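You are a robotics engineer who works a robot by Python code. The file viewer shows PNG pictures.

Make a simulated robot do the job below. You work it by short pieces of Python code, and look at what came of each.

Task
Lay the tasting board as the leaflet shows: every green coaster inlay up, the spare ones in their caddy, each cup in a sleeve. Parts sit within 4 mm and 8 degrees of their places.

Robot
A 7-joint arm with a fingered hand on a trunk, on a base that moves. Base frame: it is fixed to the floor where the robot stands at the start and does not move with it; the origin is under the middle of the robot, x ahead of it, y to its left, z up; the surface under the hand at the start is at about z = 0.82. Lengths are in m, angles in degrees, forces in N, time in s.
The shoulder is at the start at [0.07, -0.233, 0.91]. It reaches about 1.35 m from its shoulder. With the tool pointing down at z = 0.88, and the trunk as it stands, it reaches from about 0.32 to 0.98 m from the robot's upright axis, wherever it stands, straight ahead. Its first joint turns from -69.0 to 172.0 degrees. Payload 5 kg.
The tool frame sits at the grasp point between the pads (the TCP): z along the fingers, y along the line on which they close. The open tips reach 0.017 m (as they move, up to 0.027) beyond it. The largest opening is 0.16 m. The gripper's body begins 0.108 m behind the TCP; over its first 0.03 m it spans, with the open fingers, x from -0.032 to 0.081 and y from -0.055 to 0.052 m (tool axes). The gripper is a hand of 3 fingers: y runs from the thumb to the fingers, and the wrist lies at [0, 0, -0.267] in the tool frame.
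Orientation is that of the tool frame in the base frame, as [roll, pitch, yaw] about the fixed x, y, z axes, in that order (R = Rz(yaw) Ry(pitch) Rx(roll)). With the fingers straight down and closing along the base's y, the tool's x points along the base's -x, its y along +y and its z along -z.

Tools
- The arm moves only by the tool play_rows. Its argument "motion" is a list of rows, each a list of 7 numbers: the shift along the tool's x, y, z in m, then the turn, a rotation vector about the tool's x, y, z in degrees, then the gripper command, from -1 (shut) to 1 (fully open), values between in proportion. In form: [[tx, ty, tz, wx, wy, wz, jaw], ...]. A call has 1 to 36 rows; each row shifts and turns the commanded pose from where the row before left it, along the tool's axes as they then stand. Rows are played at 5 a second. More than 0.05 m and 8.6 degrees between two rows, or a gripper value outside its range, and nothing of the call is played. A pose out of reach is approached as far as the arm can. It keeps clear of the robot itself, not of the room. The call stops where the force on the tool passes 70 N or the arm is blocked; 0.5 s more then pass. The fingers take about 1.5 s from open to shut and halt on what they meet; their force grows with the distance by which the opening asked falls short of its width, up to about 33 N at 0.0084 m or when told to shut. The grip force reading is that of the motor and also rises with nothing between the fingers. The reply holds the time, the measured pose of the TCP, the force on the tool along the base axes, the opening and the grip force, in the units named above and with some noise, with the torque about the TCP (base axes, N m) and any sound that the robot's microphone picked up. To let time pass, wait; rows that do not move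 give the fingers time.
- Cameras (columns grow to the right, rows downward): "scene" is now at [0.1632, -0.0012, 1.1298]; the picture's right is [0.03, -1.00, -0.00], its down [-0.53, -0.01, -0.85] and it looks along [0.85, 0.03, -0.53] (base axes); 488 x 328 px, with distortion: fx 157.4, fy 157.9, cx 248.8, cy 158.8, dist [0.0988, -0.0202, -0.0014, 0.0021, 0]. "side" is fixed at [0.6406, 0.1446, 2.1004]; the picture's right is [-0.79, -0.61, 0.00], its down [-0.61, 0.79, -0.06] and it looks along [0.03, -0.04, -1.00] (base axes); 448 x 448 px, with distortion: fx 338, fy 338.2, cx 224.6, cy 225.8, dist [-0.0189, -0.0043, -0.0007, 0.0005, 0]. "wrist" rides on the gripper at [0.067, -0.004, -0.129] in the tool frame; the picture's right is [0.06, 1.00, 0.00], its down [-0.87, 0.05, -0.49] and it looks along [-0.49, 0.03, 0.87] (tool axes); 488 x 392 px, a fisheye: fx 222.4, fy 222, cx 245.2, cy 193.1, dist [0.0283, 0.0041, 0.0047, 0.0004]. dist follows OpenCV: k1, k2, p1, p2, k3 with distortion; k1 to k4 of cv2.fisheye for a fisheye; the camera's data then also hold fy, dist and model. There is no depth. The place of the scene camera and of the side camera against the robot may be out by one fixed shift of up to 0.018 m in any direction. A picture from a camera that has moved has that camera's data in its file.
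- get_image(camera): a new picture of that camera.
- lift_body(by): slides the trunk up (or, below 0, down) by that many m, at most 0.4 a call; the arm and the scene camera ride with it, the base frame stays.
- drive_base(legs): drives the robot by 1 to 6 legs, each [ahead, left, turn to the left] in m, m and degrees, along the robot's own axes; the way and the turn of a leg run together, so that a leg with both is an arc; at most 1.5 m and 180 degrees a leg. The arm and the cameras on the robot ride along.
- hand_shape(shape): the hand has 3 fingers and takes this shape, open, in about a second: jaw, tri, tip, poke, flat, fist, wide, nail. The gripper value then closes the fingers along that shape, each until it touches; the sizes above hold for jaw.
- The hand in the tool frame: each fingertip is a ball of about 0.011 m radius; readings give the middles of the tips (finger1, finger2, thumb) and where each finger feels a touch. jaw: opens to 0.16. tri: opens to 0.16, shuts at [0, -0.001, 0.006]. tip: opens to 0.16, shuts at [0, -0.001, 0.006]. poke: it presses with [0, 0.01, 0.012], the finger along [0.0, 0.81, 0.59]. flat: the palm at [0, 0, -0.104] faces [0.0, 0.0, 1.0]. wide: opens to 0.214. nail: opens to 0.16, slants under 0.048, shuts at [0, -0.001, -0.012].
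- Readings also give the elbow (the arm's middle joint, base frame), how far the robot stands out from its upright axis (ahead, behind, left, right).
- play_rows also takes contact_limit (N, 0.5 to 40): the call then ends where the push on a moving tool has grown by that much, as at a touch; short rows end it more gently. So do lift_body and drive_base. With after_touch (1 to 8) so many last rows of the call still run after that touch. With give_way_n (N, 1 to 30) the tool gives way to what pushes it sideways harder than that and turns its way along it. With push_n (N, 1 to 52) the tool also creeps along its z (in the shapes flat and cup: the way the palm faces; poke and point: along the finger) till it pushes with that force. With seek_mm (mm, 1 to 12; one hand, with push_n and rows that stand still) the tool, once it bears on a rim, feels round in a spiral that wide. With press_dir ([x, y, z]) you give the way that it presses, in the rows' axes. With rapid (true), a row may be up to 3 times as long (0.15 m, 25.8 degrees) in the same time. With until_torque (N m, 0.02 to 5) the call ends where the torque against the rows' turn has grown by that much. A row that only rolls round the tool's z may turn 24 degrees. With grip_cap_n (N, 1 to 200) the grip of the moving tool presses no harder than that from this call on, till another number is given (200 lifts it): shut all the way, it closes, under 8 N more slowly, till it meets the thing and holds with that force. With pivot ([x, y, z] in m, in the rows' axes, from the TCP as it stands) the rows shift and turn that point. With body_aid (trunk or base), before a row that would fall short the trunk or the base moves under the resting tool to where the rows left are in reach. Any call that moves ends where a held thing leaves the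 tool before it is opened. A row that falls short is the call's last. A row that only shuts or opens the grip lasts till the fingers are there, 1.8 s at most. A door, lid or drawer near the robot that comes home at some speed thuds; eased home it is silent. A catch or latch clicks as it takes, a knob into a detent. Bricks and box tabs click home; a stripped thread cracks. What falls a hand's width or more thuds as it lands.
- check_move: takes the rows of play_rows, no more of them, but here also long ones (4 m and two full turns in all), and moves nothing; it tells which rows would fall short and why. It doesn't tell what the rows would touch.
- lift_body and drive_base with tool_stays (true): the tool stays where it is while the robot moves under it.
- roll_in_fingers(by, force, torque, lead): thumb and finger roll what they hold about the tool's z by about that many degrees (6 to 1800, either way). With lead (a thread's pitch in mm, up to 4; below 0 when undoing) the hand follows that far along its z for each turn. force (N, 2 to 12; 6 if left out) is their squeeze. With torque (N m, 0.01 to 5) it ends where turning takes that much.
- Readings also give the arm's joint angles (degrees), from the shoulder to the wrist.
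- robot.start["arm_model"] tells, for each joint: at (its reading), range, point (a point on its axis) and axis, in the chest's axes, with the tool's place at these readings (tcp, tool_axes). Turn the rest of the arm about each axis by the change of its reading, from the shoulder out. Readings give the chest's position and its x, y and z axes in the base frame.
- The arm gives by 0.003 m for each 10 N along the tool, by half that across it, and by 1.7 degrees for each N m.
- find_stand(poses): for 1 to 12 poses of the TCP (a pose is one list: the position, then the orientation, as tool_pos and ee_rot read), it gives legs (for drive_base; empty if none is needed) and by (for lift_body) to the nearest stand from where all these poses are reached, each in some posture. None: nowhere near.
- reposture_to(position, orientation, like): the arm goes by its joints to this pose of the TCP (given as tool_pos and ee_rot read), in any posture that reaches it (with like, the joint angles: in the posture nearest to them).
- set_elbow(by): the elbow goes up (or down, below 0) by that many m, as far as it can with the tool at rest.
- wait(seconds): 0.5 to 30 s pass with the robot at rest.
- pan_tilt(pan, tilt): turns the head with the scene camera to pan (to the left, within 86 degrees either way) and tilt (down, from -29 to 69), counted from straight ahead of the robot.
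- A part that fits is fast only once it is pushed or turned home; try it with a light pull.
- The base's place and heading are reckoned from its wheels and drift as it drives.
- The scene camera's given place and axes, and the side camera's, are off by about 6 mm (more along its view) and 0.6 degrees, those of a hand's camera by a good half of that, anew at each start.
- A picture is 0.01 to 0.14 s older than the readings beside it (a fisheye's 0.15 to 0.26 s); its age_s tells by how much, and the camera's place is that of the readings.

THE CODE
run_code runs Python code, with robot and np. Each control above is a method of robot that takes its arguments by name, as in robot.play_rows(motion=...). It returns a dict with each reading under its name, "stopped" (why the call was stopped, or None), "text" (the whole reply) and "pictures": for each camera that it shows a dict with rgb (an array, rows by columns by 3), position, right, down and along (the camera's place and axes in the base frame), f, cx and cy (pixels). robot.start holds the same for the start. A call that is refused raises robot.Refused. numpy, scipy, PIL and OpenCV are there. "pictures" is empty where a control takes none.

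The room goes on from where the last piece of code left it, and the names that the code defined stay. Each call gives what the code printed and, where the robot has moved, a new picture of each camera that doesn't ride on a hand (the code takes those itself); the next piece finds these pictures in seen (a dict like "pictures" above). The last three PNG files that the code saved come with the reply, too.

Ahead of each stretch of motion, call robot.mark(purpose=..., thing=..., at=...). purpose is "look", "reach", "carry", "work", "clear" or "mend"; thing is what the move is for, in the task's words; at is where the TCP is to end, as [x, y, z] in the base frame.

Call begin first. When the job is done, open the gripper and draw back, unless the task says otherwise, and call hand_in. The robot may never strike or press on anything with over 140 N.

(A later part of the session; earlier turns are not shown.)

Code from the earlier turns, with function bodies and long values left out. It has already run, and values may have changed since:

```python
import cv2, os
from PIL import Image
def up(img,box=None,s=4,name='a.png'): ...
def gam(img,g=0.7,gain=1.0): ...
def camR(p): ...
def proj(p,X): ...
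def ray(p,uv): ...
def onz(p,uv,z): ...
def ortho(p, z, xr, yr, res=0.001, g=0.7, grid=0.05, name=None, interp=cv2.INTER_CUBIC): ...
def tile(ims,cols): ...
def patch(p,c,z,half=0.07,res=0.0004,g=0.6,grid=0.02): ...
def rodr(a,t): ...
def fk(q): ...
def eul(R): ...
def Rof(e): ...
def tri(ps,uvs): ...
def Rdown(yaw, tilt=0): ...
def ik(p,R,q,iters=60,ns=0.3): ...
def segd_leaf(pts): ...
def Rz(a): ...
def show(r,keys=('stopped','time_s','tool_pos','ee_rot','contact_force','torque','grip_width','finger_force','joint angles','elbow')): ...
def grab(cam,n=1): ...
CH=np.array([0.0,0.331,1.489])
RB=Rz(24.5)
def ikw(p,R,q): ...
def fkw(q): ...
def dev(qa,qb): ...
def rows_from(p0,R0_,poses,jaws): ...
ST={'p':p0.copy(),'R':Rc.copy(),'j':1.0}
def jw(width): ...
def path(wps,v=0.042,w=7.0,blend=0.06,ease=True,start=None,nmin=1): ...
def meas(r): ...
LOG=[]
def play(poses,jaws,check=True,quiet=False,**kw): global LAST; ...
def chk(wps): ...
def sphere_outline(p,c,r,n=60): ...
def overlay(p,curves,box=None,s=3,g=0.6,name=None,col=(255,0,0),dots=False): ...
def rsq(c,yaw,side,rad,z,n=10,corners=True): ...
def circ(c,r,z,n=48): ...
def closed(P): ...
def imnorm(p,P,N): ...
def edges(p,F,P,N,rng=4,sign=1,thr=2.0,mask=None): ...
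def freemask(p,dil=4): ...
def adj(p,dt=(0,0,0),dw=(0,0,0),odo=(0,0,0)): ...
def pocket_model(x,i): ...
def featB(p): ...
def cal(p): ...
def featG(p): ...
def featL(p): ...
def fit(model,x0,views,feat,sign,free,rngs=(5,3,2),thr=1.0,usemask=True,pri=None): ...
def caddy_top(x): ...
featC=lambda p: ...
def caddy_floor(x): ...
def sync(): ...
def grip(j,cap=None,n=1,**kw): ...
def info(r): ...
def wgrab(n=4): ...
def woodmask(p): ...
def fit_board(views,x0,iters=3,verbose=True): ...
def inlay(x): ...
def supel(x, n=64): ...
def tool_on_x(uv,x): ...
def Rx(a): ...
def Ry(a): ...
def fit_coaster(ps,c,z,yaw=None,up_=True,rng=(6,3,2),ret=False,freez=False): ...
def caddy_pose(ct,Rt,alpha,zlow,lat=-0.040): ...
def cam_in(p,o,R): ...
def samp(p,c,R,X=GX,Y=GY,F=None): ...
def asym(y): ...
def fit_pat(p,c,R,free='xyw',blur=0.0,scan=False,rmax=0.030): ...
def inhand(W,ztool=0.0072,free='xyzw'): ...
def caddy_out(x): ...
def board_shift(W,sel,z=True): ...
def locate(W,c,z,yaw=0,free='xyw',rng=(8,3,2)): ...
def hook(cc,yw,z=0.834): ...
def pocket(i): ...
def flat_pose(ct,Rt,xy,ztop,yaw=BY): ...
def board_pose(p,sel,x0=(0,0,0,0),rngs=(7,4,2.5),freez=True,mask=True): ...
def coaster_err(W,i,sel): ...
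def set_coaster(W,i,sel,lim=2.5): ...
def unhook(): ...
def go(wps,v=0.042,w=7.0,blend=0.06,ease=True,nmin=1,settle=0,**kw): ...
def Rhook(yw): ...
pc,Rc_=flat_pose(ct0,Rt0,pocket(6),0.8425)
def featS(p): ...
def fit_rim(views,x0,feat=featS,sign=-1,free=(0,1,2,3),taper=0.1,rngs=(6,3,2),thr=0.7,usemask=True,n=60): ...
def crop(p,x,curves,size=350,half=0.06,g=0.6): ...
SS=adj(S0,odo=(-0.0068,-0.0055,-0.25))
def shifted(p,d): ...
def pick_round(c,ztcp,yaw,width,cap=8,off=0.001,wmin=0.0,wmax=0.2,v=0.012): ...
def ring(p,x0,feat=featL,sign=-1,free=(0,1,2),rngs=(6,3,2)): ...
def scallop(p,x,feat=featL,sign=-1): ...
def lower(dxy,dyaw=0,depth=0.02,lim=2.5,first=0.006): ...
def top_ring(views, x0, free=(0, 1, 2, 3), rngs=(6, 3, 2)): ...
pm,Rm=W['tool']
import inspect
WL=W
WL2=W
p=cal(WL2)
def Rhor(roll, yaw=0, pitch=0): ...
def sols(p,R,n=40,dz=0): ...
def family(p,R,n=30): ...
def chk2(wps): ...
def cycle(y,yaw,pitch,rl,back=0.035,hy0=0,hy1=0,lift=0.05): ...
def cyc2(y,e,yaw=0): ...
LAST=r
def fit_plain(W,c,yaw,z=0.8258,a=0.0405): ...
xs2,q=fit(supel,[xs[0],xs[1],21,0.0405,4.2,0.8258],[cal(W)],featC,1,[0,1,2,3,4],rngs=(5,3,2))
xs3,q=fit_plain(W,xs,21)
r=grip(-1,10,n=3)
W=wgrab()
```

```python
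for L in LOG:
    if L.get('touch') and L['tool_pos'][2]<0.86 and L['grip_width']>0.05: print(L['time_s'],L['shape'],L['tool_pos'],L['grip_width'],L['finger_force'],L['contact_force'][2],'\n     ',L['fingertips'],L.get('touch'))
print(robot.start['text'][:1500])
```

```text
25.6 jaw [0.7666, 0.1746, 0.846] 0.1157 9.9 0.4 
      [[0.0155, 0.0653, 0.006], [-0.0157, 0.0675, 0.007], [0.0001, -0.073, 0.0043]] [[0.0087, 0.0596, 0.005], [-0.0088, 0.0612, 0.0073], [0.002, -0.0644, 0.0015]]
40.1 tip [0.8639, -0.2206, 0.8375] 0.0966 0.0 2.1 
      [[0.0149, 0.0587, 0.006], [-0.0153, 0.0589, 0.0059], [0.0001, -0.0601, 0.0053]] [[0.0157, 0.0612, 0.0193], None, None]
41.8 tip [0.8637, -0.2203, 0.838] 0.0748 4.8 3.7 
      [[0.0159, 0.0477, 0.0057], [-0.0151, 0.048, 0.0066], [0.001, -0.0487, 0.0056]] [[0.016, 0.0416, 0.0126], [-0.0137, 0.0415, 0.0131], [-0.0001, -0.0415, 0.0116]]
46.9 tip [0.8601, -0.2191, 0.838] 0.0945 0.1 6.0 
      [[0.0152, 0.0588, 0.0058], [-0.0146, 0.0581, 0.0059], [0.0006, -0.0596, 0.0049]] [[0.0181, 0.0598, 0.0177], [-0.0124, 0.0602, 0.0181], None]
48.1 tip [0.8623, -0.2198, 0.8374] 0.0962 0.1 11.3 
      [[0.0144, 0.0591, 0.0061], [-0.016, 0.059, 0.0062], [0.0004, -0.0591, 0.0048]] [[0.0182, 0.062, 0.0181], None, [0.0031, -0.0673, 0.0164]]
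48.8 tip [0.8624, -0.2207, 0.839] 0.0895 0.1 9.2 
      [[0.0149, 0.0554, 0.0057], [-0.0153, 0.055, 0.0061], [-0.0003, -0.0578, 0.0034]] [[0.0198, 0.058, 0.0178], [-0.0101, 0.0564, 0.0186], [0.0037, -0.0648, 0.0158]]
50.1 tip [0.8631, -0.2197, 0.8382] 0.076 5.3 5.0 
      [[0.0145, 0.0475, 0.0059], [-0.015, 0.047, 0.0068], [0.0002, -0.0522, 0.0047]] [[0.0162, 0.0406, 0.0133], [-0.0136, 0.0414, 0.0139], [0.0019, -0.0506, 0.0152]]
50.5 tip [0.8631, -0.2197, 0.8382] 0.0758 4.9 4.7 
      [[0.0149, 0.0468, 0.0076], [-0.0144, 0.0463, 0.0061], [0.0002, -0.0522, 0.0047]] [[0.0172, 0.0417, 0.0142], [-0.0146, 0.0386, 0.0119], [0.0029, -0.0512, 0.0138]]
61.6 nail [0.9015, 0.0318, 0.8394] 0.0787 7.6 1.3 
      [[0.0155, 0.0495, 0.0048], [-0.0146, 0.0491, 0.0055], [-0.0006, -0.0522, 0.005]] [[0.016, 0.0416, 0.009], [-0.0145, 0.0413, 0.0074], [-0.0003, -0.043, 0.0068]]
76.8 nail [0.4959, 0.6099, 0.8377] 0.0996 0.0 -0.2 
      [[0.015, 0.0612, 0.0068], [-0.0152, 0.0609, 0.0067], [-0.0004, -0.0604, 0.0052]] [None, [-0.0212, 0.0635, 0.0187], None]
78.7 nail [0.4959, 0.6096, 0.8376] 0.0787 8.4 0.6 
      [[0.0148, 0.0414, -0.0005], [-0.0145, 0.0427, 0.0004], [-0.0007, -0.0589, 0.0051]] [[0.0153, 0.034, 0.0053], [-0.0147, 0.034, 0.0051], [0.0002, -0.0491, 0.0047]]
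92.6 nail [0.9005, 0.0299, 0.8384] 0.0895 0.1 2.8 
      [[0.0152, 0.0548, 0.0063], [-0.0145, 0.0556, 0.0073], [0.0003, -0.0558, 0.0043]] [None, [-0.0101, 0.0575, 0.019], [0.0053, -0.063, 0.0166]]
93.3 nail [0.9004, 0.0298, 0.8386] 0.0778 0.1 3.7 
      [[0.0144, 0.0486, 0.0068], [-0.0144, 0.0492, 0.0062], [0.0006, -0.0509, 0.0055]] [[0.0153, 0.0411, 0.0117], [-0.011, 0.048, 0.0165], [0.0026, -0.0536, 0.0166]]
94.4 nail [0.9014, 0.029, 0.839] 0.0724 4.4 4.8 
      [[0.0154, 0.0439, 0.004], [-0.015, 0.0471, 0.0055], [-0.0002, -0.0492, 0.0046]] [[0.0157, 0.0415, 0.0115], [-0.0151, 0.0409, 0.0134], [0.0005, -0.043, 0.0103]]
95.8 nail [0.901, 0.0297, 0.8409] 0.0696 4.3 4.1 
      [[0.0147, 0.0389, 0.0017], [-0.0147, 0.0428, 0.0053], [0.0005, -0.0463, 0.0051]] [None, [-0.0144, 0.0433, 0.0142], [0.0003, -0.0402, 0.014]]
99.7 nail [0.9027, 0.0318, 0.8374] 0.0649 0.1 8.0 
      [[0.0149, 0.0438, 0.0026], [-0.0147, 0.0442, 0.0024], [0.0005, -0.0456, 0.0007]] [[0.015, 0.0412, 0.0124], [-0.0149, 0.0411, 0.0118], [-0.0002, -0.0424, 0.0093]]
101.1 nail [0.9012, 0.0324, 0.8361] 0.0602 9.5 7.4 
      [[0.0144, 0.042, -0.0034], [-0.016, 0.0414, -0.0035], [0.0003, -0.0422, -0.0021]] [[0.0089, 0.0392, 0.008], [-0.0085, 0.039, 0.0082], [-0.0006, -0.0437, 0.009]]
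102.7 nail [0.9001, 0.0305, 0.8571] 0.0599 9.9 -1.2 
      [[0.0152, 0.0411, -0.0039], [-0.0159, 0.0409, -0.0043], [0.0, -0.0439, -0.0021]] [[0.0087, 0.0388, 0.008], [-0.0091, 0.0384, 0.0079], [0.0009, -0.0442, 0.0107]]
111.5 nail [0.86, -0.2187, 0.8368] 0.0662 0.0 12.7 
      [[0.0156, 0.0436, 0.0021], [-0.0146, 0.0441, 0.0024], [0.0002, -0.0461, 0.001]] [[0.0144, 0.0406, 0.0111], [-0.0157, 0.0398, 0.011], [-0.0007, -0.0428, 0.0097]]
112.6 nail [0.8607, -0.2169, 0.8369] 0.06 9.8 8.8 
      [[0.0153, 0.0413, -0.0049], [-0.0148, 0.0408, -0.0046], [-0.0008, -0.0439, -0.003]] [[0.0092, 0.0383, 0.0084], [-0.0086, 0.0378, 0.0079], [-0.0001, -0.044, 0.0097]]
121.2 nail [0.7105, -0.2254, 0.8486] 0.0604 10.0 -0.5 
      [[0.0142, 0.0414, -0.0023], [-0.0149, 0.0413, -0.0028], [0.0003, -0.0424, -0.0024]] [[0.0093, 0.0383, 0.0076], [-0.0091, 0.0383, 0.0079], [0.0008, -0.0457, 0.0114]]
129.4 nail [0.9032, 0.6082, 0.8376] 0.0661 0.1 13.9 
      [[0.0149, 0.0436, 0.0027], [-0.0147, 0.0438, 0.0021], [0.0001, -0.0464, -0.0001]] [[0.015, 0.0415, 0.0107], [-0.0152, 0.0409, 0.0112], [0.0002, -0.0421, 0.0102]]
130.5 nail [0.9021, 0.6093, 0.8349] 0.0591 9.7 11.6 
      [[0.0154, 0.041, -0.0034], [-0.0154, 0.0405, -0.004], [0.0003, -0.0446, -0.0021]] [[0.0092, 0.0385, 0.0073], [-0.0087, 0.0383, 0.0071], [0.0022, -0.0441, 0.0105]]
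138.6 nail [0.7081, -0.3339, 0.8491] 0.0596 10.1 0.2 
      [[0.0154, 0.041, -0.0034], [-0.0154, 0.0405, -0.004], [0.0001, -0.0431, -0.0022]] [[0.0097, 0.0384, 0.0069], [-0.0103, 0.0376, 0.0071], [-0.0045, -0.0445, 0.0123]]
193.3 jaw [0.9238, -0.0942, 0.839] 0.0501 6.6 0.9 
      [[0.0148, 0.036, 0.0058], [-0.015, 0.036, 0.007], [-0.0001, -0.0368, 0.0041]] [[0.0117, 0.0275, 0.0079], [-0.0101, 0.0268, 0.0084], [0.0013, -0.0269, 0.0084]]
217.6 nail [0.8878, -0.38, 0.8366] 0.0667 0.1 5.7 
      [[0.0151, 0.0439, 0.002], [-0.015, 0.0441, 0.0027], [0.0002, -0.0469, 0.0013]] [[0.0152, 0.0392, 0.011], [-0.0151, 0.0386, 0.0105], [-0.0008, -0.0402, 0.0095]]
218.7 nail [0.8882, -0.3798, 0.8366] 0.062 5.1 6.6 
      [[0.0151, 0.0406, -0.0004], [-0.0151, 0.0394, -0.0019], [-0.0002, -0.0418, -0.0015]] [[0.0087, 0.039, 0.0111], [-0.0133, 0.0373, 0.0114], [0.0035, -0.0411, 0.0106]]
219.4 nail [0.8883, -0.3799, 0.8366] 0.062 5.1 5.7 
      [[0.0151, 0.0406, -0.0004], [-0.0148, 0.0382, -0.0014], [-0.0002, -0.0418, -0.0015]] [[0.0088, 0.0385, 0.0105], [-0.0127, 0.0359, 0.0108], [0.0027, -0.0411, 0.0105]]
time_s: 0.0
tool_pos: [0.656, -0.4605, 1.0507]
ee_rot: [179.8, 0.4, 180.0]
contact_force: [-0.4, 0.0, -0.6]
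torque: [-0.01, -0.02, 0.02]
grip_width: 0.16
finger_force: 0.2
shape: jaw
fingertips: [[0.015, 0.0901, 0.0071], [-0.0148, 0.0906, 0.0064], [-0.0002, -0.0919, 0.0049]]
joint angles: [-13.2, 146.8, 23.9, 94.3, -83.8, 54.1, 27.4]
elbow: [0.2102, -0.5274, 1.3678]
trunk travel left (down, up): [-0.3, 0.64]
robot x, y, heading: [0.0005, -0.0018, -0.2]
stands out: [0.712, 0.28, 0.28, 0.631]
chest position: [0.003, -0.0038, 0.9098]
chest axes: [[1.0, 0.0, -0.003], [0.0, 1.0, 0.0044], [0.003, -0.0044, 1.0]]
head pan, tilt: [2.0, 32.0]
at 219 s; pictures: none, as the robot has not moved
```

```python
a=gam(cv2.resize(WL2['f32'][0:200,0:300],None,fx=3,fy=3,interpolation=cv2.INTER_CUBIC).clip(0,255),0.6)
for x in range(0,300,20): cv2.putText(a,str(x),(x*3,12),0,0.4,(255,255,0),1); cv2.line(a,(x*3+1,14),(x*3+1,20),(255,255,0),1)
for y in range(20,200,20): cv2.putText(a,str(y),(0,y*3+4),0,0.4,(255,255,0),1)
Image.fromarray(a).save('a.png')
b=gam(cv2.resize(SS['f32'][0:180,230:430],None,fx=5,fy=5,interpolation=cv2.INTER_CUBIC).clip(0,255),0.6)
for x in range(0,200,20): cv2.putText(b,str(x+230),(x*5,12),0,0.4,(255,255,0),1); cv2.line(b,(x*5+2,14),(x*5+2,20),(255,255,0),1)
for y in range(20,180,20): cv2.putText(b,str(y),(0,y*5+4),0,0.4,(255,255,0),1)
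Image.fromarray(b).save('b.png')
Image.fromarray(gam(cv2.resize(W['f32'],None,fx=2,fy=2,interpolation=cv2.INTER_CUBIC).clip(0,255),0.7)).save('c.png')
```

```text
at 219 s; pictures: a.png, b.png, c.png
```

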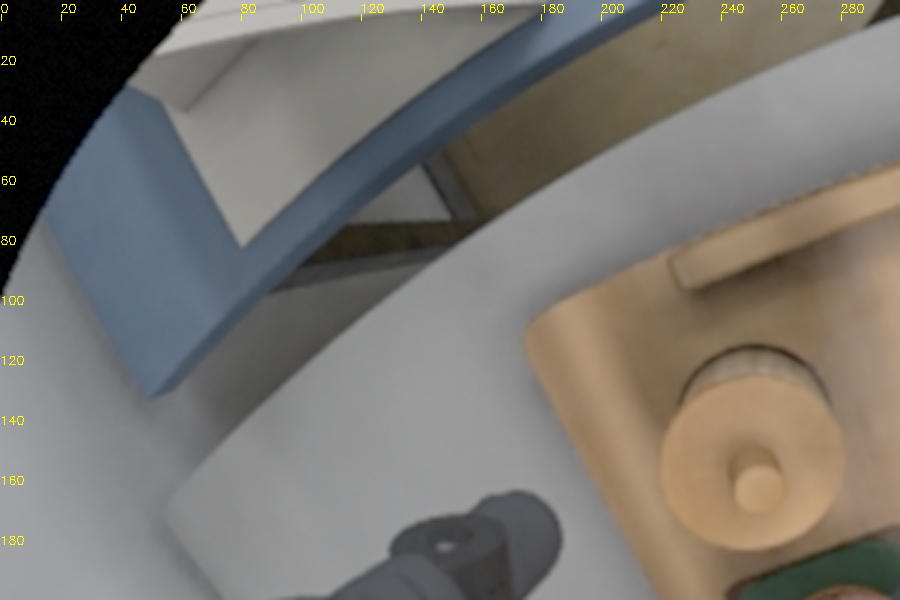

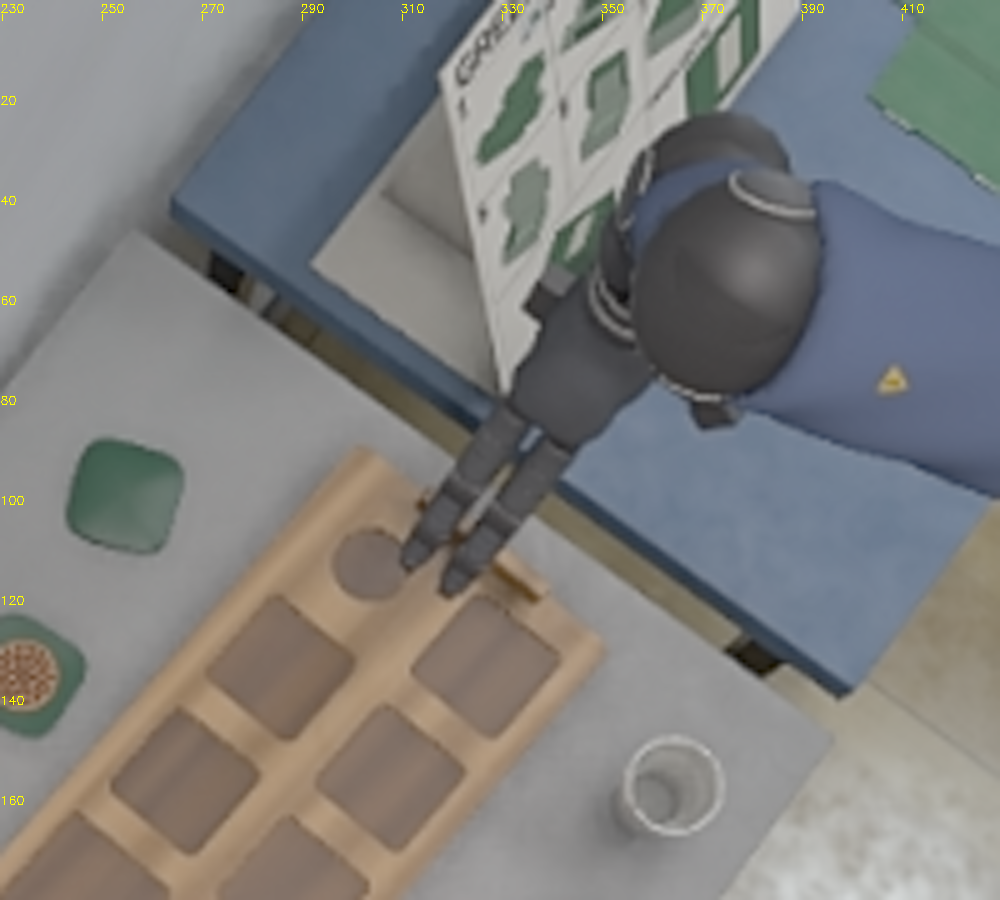

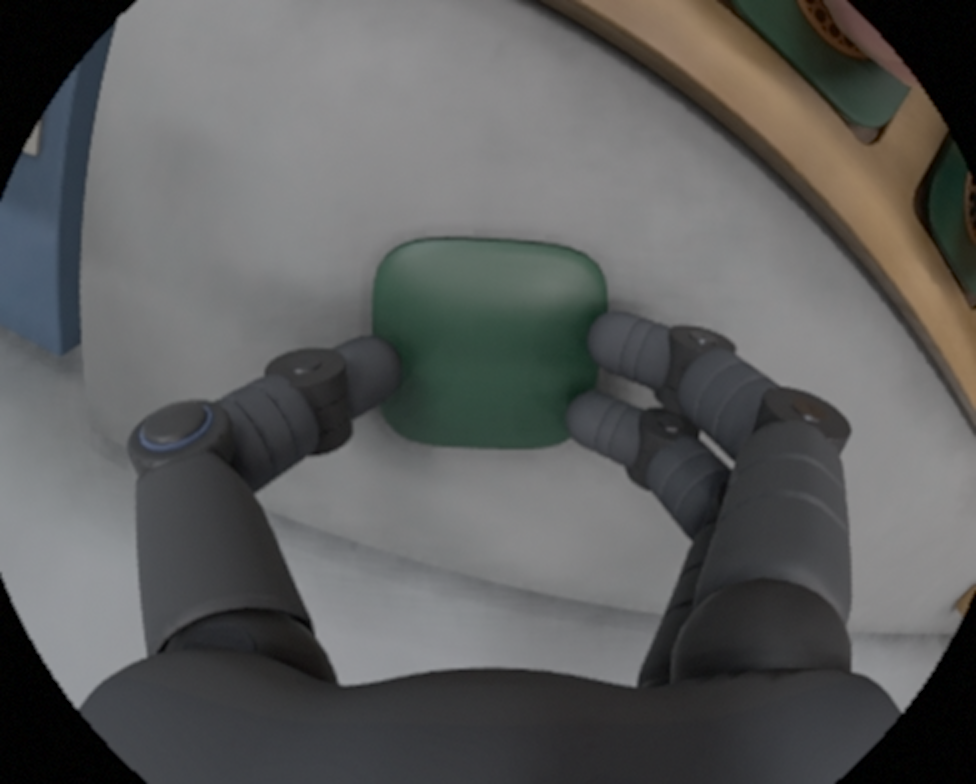

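```python
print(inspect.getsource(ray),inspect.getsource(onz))
def tri(obs):
    A_=np.zeros((3,3)); b_=np.zeros(3)
    for p,uv in obs:
        d=np.ravel(ray(p,np.array(uv,float))); d=d/np.linalg.norm(d); M=np.eye(3)-np.outer(d,d); A_+=M; b_+=M@p['position']
    X=np.linalg.solve(A_,b_); return X,[np.round(proj(p,X)-uv,1) for p,uv in obs]
WGg=W
print('blue corner',tri([(cal(WL2),(48,132.5)),(cal(WGg),(29,176)),(SS,(263.5,39.5))]))
print('blue corner w',tri([(cal(WL2),(48,132.5)),(cal(WGg),(29,176))]))
print('base plate corner',tri([(cal(WL2),(80,82)),(SS,(291.5,52.5))]))
for uv in [(54,167),(100,123),(160,76),(240,30)]: print('edge',onz(cal(WL2),np.array(uv,float),0.8195))
for uv in [(41,170),(42,100),(55,20)]: print('edge2',onz(cal(WGg),np.array(uv,float),0.8195))
```

```text
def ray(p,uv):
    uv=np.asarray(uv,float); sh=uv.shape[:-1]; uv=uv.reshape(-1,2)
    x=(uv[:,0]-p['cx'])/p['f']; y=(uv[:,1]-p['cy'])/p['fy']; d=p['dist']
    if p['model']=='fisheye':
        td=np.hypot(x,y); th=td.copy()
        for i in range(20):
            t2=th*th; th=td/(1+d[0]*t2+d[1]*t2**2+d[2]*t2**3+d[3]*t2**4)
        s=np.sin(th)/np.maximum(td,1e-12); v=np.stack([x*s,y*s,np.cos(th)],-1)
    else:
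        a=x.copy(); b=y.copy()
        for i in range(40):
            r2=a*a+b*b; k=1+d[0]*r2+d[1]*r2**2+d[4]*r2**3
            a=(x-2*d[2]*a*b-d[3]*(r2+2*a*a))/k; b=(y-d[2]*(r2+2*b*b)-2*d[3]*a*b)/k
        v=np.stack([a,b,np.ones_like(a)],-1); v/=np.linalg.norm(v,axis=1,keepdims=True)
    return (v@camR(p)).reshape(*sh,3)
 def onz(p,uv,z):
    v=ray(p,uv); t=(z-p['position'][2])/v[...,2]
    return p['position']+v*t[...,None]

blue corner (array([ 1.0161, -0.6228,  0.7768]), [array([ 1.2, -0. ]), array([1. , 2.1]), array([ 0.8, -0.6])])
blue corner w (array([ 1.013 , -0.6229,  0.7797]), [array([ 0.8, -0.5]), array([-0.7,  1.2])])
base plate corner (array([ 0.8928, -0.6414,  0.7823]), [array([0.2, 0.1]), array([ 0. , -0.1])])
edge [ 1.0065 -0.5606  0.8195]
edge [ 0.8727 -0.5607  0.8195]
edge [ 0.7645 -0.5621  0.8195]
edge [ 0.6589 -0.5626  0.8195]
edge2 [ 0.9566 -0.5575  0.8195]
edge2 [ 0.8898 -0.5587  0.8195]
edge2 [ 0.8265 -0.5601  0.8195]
at 219 s; pictures: none, as the robot has not moved
```

```python
ims=[]
for nm in ['W3','WB1','WC','WH','WCc','WA','WP','WF','WN','WPK','WPG','WJ','WL0','WL','WL2','WG','WGg']:
    p=globals().get(nm)
    if not isinstance(p,dict) or 'f32' not in p: continue
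    for lab,c in (('G',[0.886,-0.38,0.823]),('D',[0.808,0.37,0.823])):
        d=np.array(c)-p['position']; dist=np.linalg.norm(d); uv=proj(cal(p),np.array(c))
        if dist<0.36 and 20<uv[0]<468 and 10<uv[1]<320 and d@p['along']>0:
            h=int(0.06/dist*222*1.1); x0,y0=int(uv[0]-h),int(uv[1]-h)
            im=cv2.getRectSubPix(p['f32'],(2*h,2*h),(float(uv[0]),float(uv[1])))
            im=np.ascontiguousarray(gam(cv2.resize(im,(480,480),interpolation=cv2.INTER_CUBIC).clip(0,255),0.5))
            cv2.putText(im,'%s %s el%.0f'%(nm,lab,np.degrees(np.arcsin(-d[2]/dist))),(5,20),0,0.6,(255,255,0),1); ims.append(im)
print(len(ims)); Image.fromarray(tile(ims[:9],3)).save('a.png')
# finger geometry
def inplane(W,uv,x):
    pm,Rm=W['tool']; p=cam_in(cal(W),pm,Rm); v=ray(p,np.array(uv,float)); t=(x-p['position'][0])/v[0]; return np.round(p['position']+t*v,4)
print('nail .062',inplane(WGg,(153.5,184.5),0.012),inplane(WGg,(351.5,170),0.027),inplane(WGg,(87.5,212.5),0.015),inplane(WGg,(403.5,206),0.028),WGg['tips'])
print('jaw shut',inplane(WL,(202.5,179),0.012),inplane(WL,(300,160),0.027),inplane(WL,(138.5,204),0.015),inplane(WL,(352.5,192.5),0.028),WL['tips'])
print('jaw .079',inplane(WL2,(148,179),0.012),WL2['tips'])
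```

```text
9
nail .062 [ 0.012  -0.0525 -0.023 ] [ 0.027   0.0586 -0.0212] [ 0.015  -0.0732 -0.0585] [ 0.028   0.0681 -0.06  ] [[0.0151, 0.0406, -0.0004], [-0.0148, 0.0382, -0.0014], [-0.0002, -0.0418, -0.0015]]
jaw shut [ 0.012 -0.025 -0.016] [ 0.027   0.029  -0.0159] [ 0.015  -0.0491 -0.0504] [ 0.028   0.0443 -0.0529] [[0.0143, 0.0123, 0.0069], [-0.0155, 0.0123, 0.0071], [-0.0003, -0.0116, 0.0053]]
jaw .079 [ 0.012  -0.0568 -0.0195] [[0.0158, 0.0493, 0.0057], [-0.0151, 0.0501, 0.006], [0.0005, -0.0528, 0.0051]]
at 219 s; pictures: a.png
```

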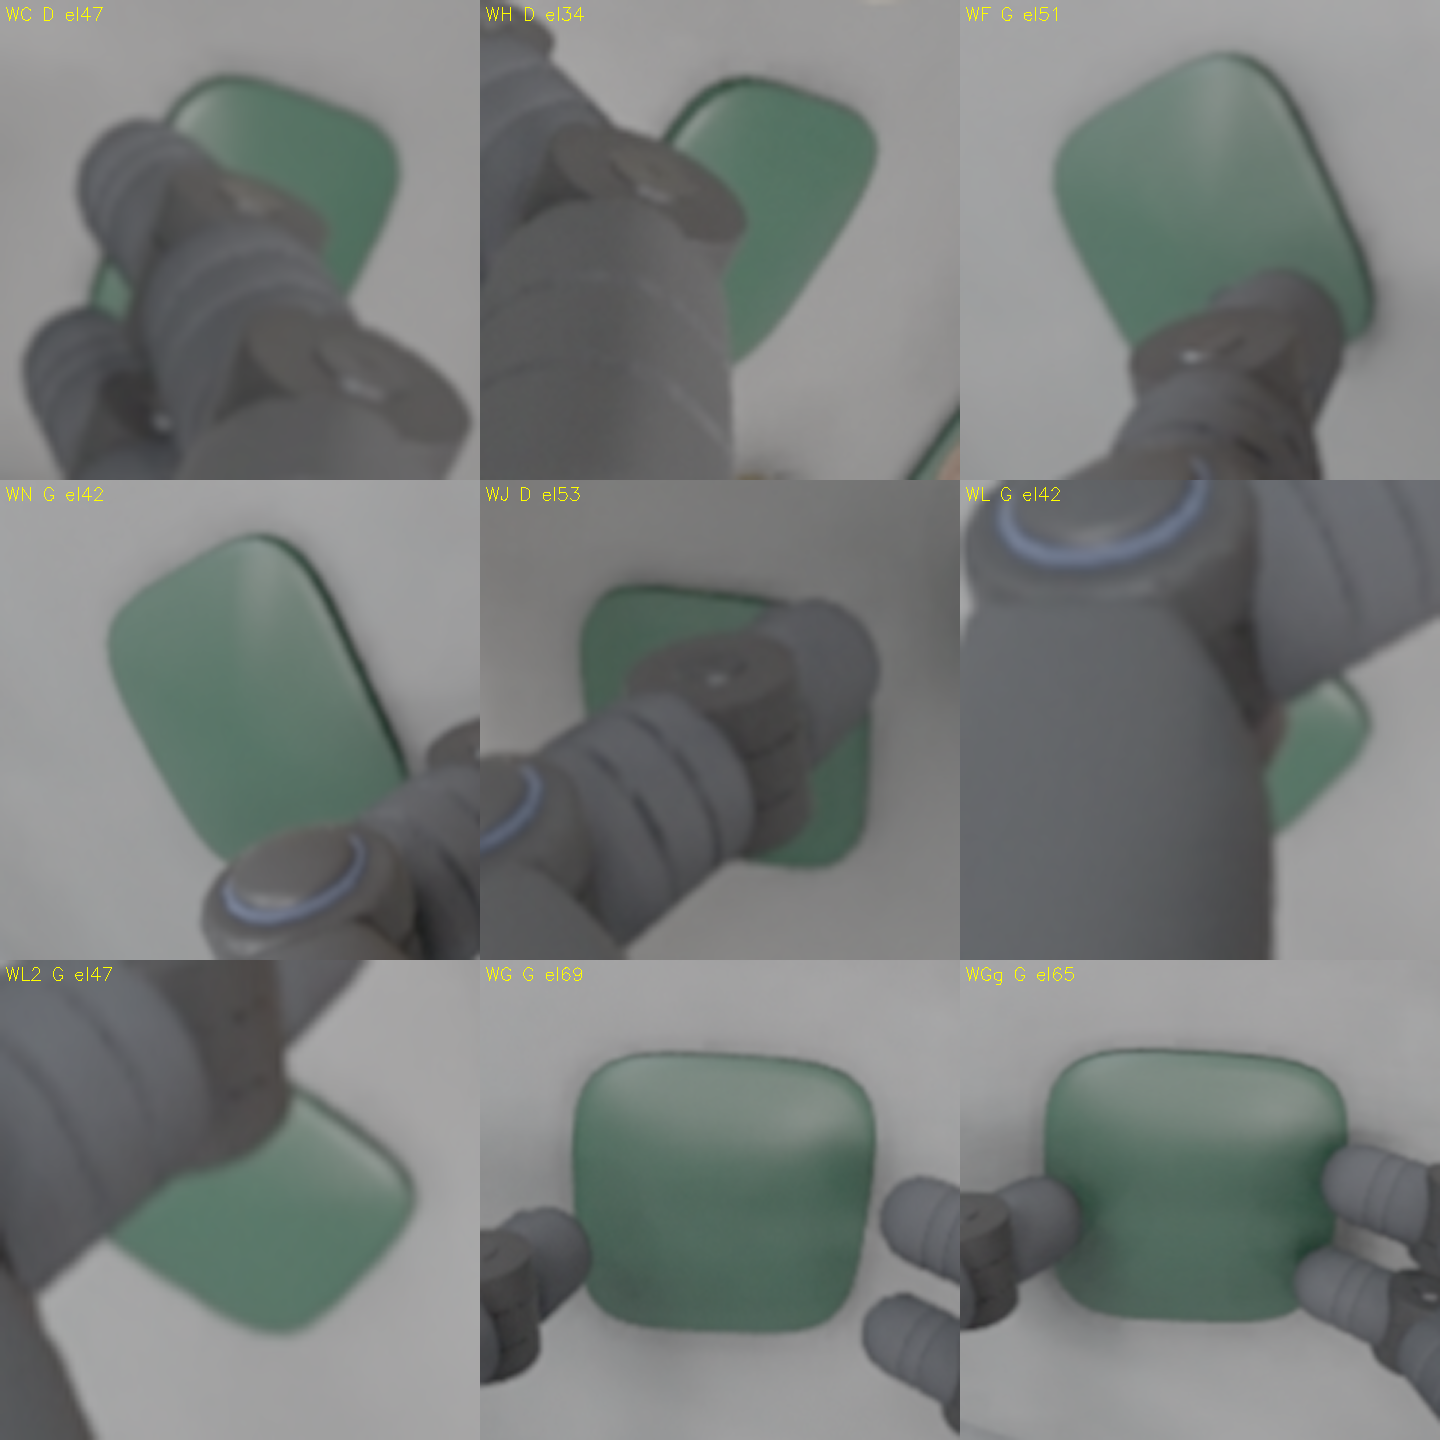

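```python
sync()
def Rlean(yaw,lam): 
    # lam>0: wrist leans to the thumb's side (thumb lower)
    return Rz(yaw)@Rx(lam)@Rdown(0)
print(np.round(Rlean(0,15),2))
for x in (0.87,0.85,0.83):
    for lam in (12,16,20,25):
        R_=Rlean(0,lam); Tb=np.array([x,-0.585,0.812]); T_=Tb+0.055*R_[:,1]-0.005*R_[:,2]
        t=chk2([([x,-0.535,0.837],Rdown(0)),(T_+[0,0,0.03],R_),(T_,),(T_+[0,0.01,0.04],),(T_+[0,0.04,0.075],)])['text'].split('\n')[0]
        q,err,pts=ikw(T_,R_,np.array(LAST['joint angles']))
        print(x,lam,t[:150],np.round(q).astype(int),round(err,3))
# the other leaflet
for uv in [(317.5,15.5),(330,79)]: print(ray(SS,np.array(uv,float)),[np.round(onz(SS,np.array(uv,float),z),3) for z in (0.78,1.0,1.04)])
print(onz(SS,np.array([291.5,52.5]),0.782))
```

```text
[[-1.    0.    0.  ]
 [ 0.    0.97  0.26]
 [ 0.    0.26 -0.97]]
0.87 12 would fall short: row 3 (row 3: the arm is stretched; short by 0.03 m and 0.0 degrees; another posture of the arm reaches the last pose; with body_aid [  48   68 -132   16    0   68   42] 0.048
0.87 16 would fall short: row 2, 3, 4 (row 2: the arm is stretched; short by 0.008 m and 5.0 degrees; another posture of the arm reaches the last pose; with b [  44   69 -126   16    1   71   41] 0.073
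0.87 20 would fall short: row 2, 3, 4 (row 2: the arm is stretched; short by 0.014 m and 10.0 degrees; another posture of the arm reaches the last pose; with  [  40   70 -119   16    1   75   40] 0.093
0.87 25 would fall short: row 2, 3, 4, 5 (row 2: the arm is stretched; short by 0.02 m and 15.0 degrees; the last pose is in reach with the trunk moved by -0. [  36   71 -112   16    1   78   40] 0.11
0.85 12 every row is in reach [  47   67 -132   14    0   69   41] 0.016
0.85 16 would fall short: row 3 (row 3: the arm is stretched; short by 0.022 m and 1.0 degrees; another posture of the arm reaches the last pose; with body_ai [  44   69 -126   16    1   72   40] 0.048
0.85 20 would fall short: row 2, 3, 4 (row 2: the arm is stretched; short by 0.008 m and 5.0 degrees; another posture of the arm reaches the last pose; with b [  40   70 -119   16    1   75   40] 0.071
0.85 25 would fall short: row 2, 3, 4 (row 2: the arm is stretched; short by 0.014 m and 10.0 degrees; another posture of the arm reaches the last pose; with  [  36   71 -112   16    1   79   39] 0.091
0.83 12 every row is in reach [  48   67 -126   15  -18   69   24] 0.0
0.83 16 every row is in reach [  45   69 -127   17    0   71   39] 0.019
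0.83 20 would fall short: row 3 (row 3: the arm is stretched; short by 0.025 m and 1.0 degrees; another posture of the arm reaches the last pose; with body_ai [  40   70 -120   16    1   75   39] 0.048
0.83 25 would fall short: row 2, 3, 4 (row 2: the arm is stretched; short by 0.009 m and 7.0 degrees; another posture of the arm reaches the last pose; with b [  35   71 -112   16    1   79   38] 0.071
[ 0.161  -0.5858 -0.7943] [array([ 0.903, -0.834,  0.78 ]), array([ 0.858, -0.672,  1.   ]), array([ 0.85 , -0.643,  1.04 ])]
[ 0.0445 -0.5118 -0.858 ] [array([ 0.704, -0.648,  0.78 ]), array([ 0.692, -0.517,  1.   ]), array([ 0.69 , -0.493,  1.04 ])]
[ 0.8927 -0.6411  0.782 ]
at 219 s; pictures: scene, side
```

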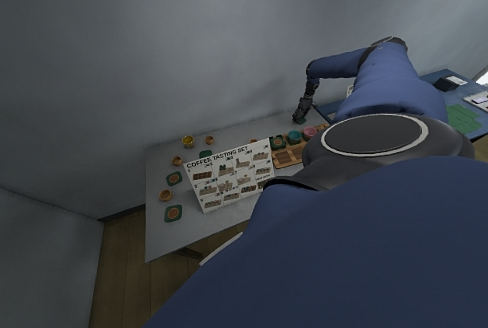

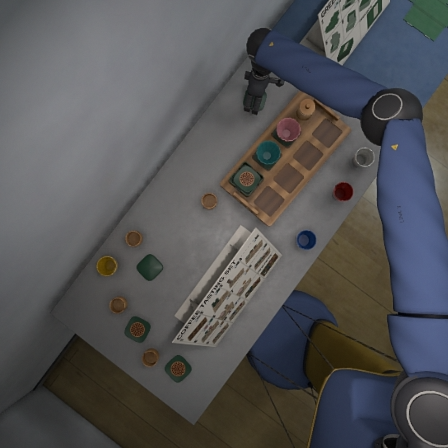

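```python
q0_=np.array(LAST['joint angles']); print(LAST['chest position'])
for dz in (0,-0.08,-0.16):
  for gam_ in (0,8):
    for x in (0.83,0.86):
        R_=Ry(-gam_)@Rlean(0,13); Tb=np.array([x,-0.585,0.812]); T_=Tb+0.052*R_[:,1]-0.005*R_[:,2]
        q,err,pts=ik(RB.T@(T_-[0,0,dz]-CH),RB.T@R_,q0_,ns=0.1); pts=pts@RB.T+CH+[0,0,dz]
        print(dz,gam_,x,np.round(q).astype(int),round(err,3),np.round(pts[3],2),np.round(pts[4],2),np.round(pts[5],2))
```

```text
[0.0037, 0.3236, 1.4871]
0 0 0.83 [  43   66 -126   10   -3   73   37] 0.0 [ 0.51 -0.24  1.29] [ 0.78 -0.53  1.13] [ 0.83 -0.6   1.09]
0 0 0.86 [  46   68 -130   16    0   69   41] 0.046 [ 0.51 -0.25  1.32] [ 0.77 -0.54  1.13] [ 0.82 -0.6   1.08]
0 8 0.83 [  45   73 -104   22  -33   57    3] 0.0 [ 0.5  -0.27  1.34] [ 0.78 -0.53  1.15] [ 0.79 -0.6   1.09]
0 8 0.86 [  45   68 -117   15  -13   65   24] 0.0 [ 0.51 -0.25  1.31] [ 0.78 -0.53  1.14] [ 0.82 -0.6   1.09]
-0.08 0 0.83 [  62   70 -130   18  -43   68    0] 0.0 [ 0.54 -0.25  1.29] [ 0.83 -0.52  1.14] [ 0.83 -0.6   1.09]
-0.08 0 0.86 [  59   68 -136   13  -23   74   20] 0.0 [ 0.54 -0.24  1.27] [ 0.83 -0.52  1.13] [ 0.86 -0.6   1.09]
-0.08 8 0.83 [ 54  79 -99  28 -54  48 -13] 0.0 [ 0.49 -0.3   1.32] [ 0.8  -0.54  1.16] [ 0.79 -0.6   1.09]
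-0.08 8 0.86 [  60   74 -115   21  -45   58   -4] 0.0 [ 0.52 -0.27  1.3 ] [ 0.82 -0.53  1.15] [ 0.82 -0.6   1.09]
-0.16 0 0.83 [  76   72 -137   18  -61   66  -14] 0.0 [ 0.54 -0.25  1.26] [ 0.85 -0.52  1.14] [ 0.83 -0.6   1.09]
-0.16 0 0.86 [  72   69 -143   14  -47   75   -1] 0.0 [ 0.56 -0.24  1.24] [ 0.86 -0.51  1.13] [ 0.86 -0.6   1.09]
-0.16 8 0.83 [ 66  83 -98  31 -67  40 -22] 0.0 [ 0.47 -0.31  1.28] [ 0.8  -0.56  1.17] [ 0.79 -0.6   1.09]
-0.16 8 0.86 [  74   77 -118   22  -62   53  -18] 0.0 [ 0.52 -0.28  1.27] [ 0.83 -0.54  1.16] [ 0.82 -0.6   1.09]
at 219 s; pictures: none, as the robot has not moved
```

```python
print('board corner',onz(cal(WL2),np.array([175,110.]),0.8375))
sync()
Cg=np.array([0.835,-0.534]); YG=-20
robot.mark(purpose='work',thing='face-down green coaster, slide to the table edge',at=[0.835,-0.535,0.837])
p=ST['p'].copy(); R=ST['R']
R_=Rlean(YG,13); Tb=np.r_[Cg+0.053*np.array([-0.342,-0.94]),0.812]; T_=Tb+0.052*R_[:,1]-0.005*R_[:,2]
print(chk2([([Cg[0],Cg[1],0.837],Rhook(YG)),(T_+[0,0,0.03],R_),(T_,),(T_+[0.003,0.01,0.04],),(T_+[0.014,0.04,0.075],)])['text'])
r=play([(p-[0,0,0.0005],R)]*2,[jw(0.0675)]*2,check=False); print(r['fingertips'],r.get('touch'),r.get('mean force'))
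```

```text
board corner [ 0.7635 -0.5161  0.8375]
every row is in reach
fingertips at the last pose, as now bent (base frame): [[0.845, -0.453, 0.912], [0.872, -0.467, 0.913], [0.831, -0.534, 0.895]]
t222.0 stop: None pos [ 0.886  -0.3786  0.8396] dp(mm) [-2.3  1.3  3.5] dR [ 1.1  0.3 -0.2] F [-0.1, -1.3, 15.3] w 0.0677 gf 0.1 q [ 60  76 -93  49 -60  17 -20]
[[0.0152, 0.0502, 0.0047], [-0.0152, 0.0449, 0.0026], [0.0, -0.0456, 0.001]] [None, [-0.0119, 0.0447, 0.0141], None] None
at 222 s; pictures: scene, side
```

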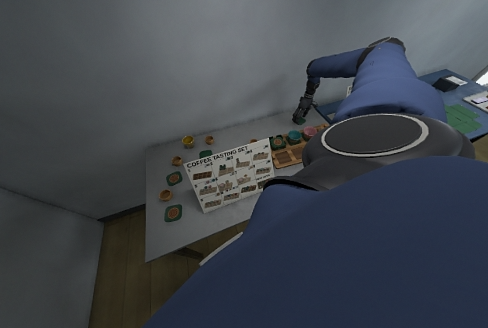

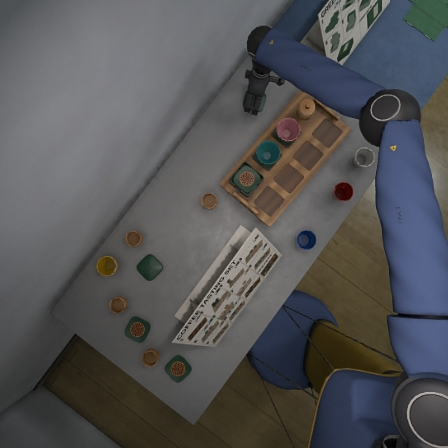

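```python
r=robot.get_image(camera='wrist'); print(r['text']); LAST.update({k:v for k,v in r.items() if k!='pictures' and k in LAST})
W=wgrab(); xs,q=fit(supel,[0.886,-0.38,21.4,0.0404,4.06,0.8258],[cal(W)],featC,1,[0,1,2],rngs=(8,4,2)); print(xs,q)
o=overlay(cal(W),[supel(xs)[0]],(140,90,350,280),4,0.7,'w.png',dots=True)
```

```text
taken
[ 0.8844 -0.3751 21.0087  0.0404  4.06    0.8258] (0.24, 38)
at 222 s; pictures: w.png
```

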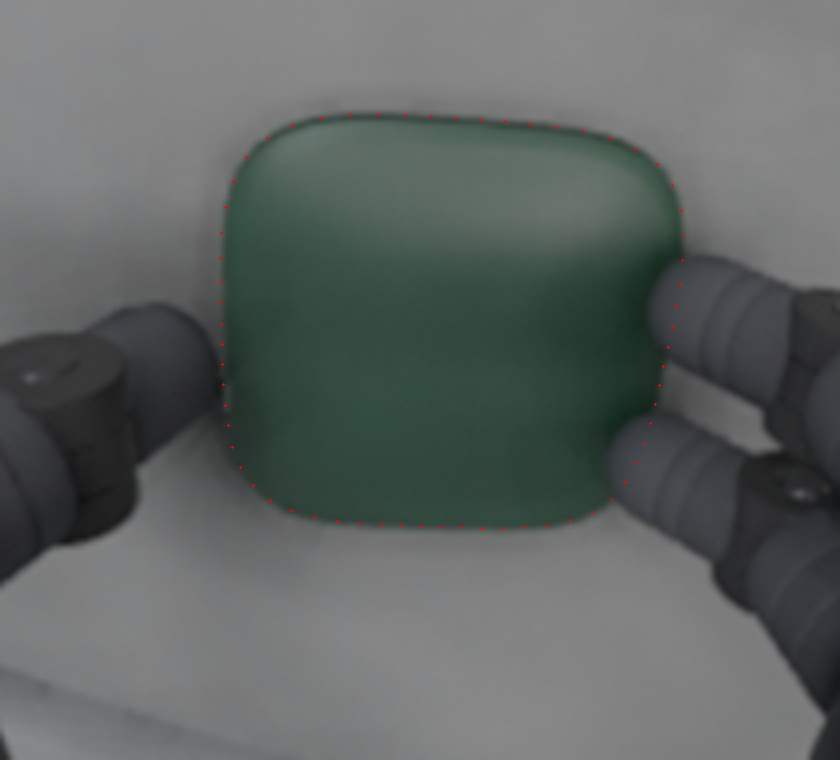

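```python
robot.mark(purpose='mend',thing='face-down green coaster',at=[0.8840,-0.3740,0.838])
sync(); c=xs[:2]+Rz(21)[:2,:2]@[0,0.0012]; Rg=Rhook(21)
r=go([([ST['p'][0],ST['p'][1],0.846],),([c[0],c[1],0.853],Rg)],v=0.008,blend=0.003,ease=False)
r=robot.hand_shape(shape='jaw'); LAST=r; ST['j']=1.0
r=go([([c[0],c[1],0.851],Rg,jw(0.066))],ease=False,settle=1)
W=wgrab(); xs,q=fit(supel,xs,[cal(W)],featC,1,[0,1,2],rngs=(8,4,2)); print(xs,q,r['fingertips'])
c=xs[:2]+Rz(21)[:2,:2]@[0,0.0012]
r=go([([c[0],c[1],0.843],Rhook(xs[2])),([c[0],c[1],0.8355],)],v=0.006,blend=0.003,ease=False); print(r['fingertips'],r.get('touch'))
W=wgrab(); o=overlay(cal(W),[supel(xs)[0]],(140,90,350,280),4,0.7,'w.png',dots=True)
```

```text
t223.1 stop: None pos [ 0.8846 -0.3738  0.848 ] dp(mm) [ 0.6  0.2 -5. ] dR [-0.9 -0.2  0. ] F [-1.6, -0.3, -0.1] w 0.0672 gf 0.1 q [ 60  78 -93  54 -60  12 -17]
t228.7 stop: None pos [ 0.8836 -0.3734  0.846 ] dp(mm) [-0.4  0.6 -5. ] dR [-0.9 -0.2  0. ] F [1.4, 0.6, 0.6] w 0.0662 gf 0.1 q [ 60  78 -93  54 -60  13 -17]
[ 0.8845 -0.3747 20.8976  0.0404  4.06    0.8258] (0.29, 39) [[0.0155, 0.0424, 0.0057], [-0.0155, 0.0431, 0.0049], [0.0007, -0.0444, 0.005]]
t229.8 stop: None pos [ 0.8849 -0.3741  0.8384] dp(mm) [ 0.8 -0.6  2.9] dR [-0.7 -0.5  0. ] F [-2.2, 0.4, 22.8] w 0.0669 gf 0.1 q [ 59  77 -93  52 -59  14 -17]
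[[0.0149, 0.0435, 0.0065], [-0.0156, 0.0444, 0.006], [-0.0006, -0.0434, 0.0047]] [[0.0149, 0.0391, 0.0124], [-0.0152, 0.0392, 0.0121], [-0.0005, -0.0398, 0.0117]]
at 230 s; pictures: scene, side, w.png
```

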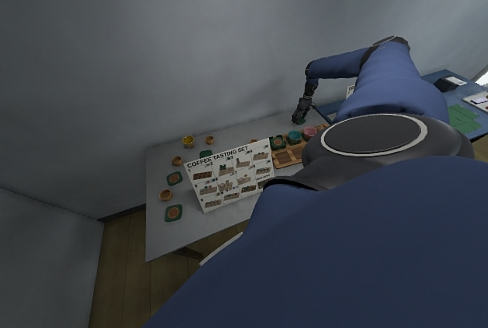

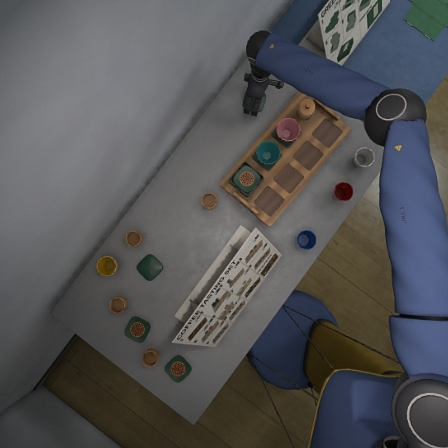

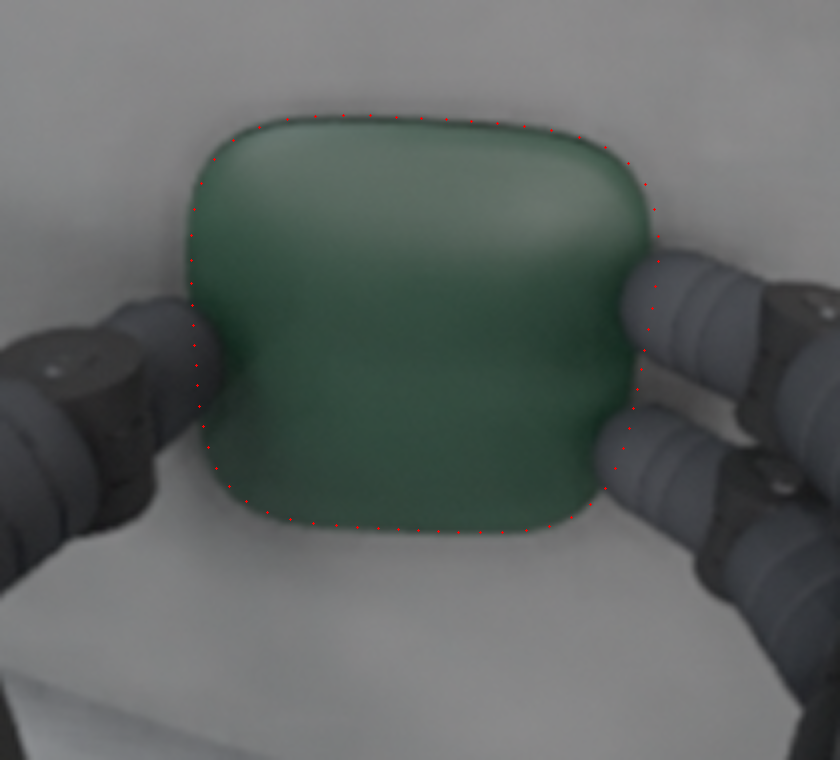

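```python
robot.mark(purpose='work',thing='face-down green coaster, slide to the table edge',at=[0.835,-0.533,0.839])
ST['p']=ST['p']+[0,0.0003,-0.005]; ST['R']=Rz(xs[2])@Rdown(0)
p=ST['p'].copy()
r=play([(p+[0,0,0.0075],ST['R'])],[ST['j']],check=False)
z=ST['p'][2]; e_=Cg+Rz(YG)[:2,:2]@[0,0.0005]
r=go([([0.885,-0.425,z],Rdown(-2)),([0.855,-0.478,z],Rdown(YG)),([e_[0],e_[1],z],)],v=0.011,w=5,blend=0.025,settle=1,push_n=4); print(r['fingertips'],r.get('touch')); print(r['text'].split('\n')[-1])
W=wgrab(); WE=W; xs,q=fit(supel,[Cg[0],Cg[1],YG,0.0404,4.06,0.8258],[cal(W)],featC,1,[0,1,2],rngs=(8,4,2)); print(xs,q)
o=overlay(cal(W),[supel(xs)[0],np.array([[x,-0.561,0.8195] for x in np.arange(0.7,1.0,0.005)])],(60,20,420,320),2.7,0.7,'w.png',dots=True)
```

```text
t230.5 stop: None pos [ 0.8843 -0.3743  0.8405] dp(mm) [ 0.2 -1.1  2.5] dR [0.1 0.  0.1] F [-2.6, -0.5, 9.3] w 0.0665 gf 0.1 q [ 60  77 -92  53 -60  13 -17]
t234.5 stop: None pos [ 0.8372 -0.5349  0.8419] dp(mm) [ 2.  -1.4  3.9] dR [-0.1 -0.1  0.1] F [-0.9, -0.5, 3.0] w 0.0664 gf 0.0 q [ 51  74 -88  27 -61  26   4]
[[0.0147, 0.0429, 0.0061], [-0.0145, 0.0426, 0.0062], [0.0001, -0.0447, 0.0039]] [[0.0147, 0.038, 0.0139], [-0.0153, 0.0389, 0.0138], [0.0004, -0.0394, 0.0139]]
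head pan, tilt: [-45.0, 55.0]
[  0.8366  -0.536  -19.1766   0.0404   4.06     0.8258] (0.18, 27)
at 234 s; pictures: scene, side, w.png
```

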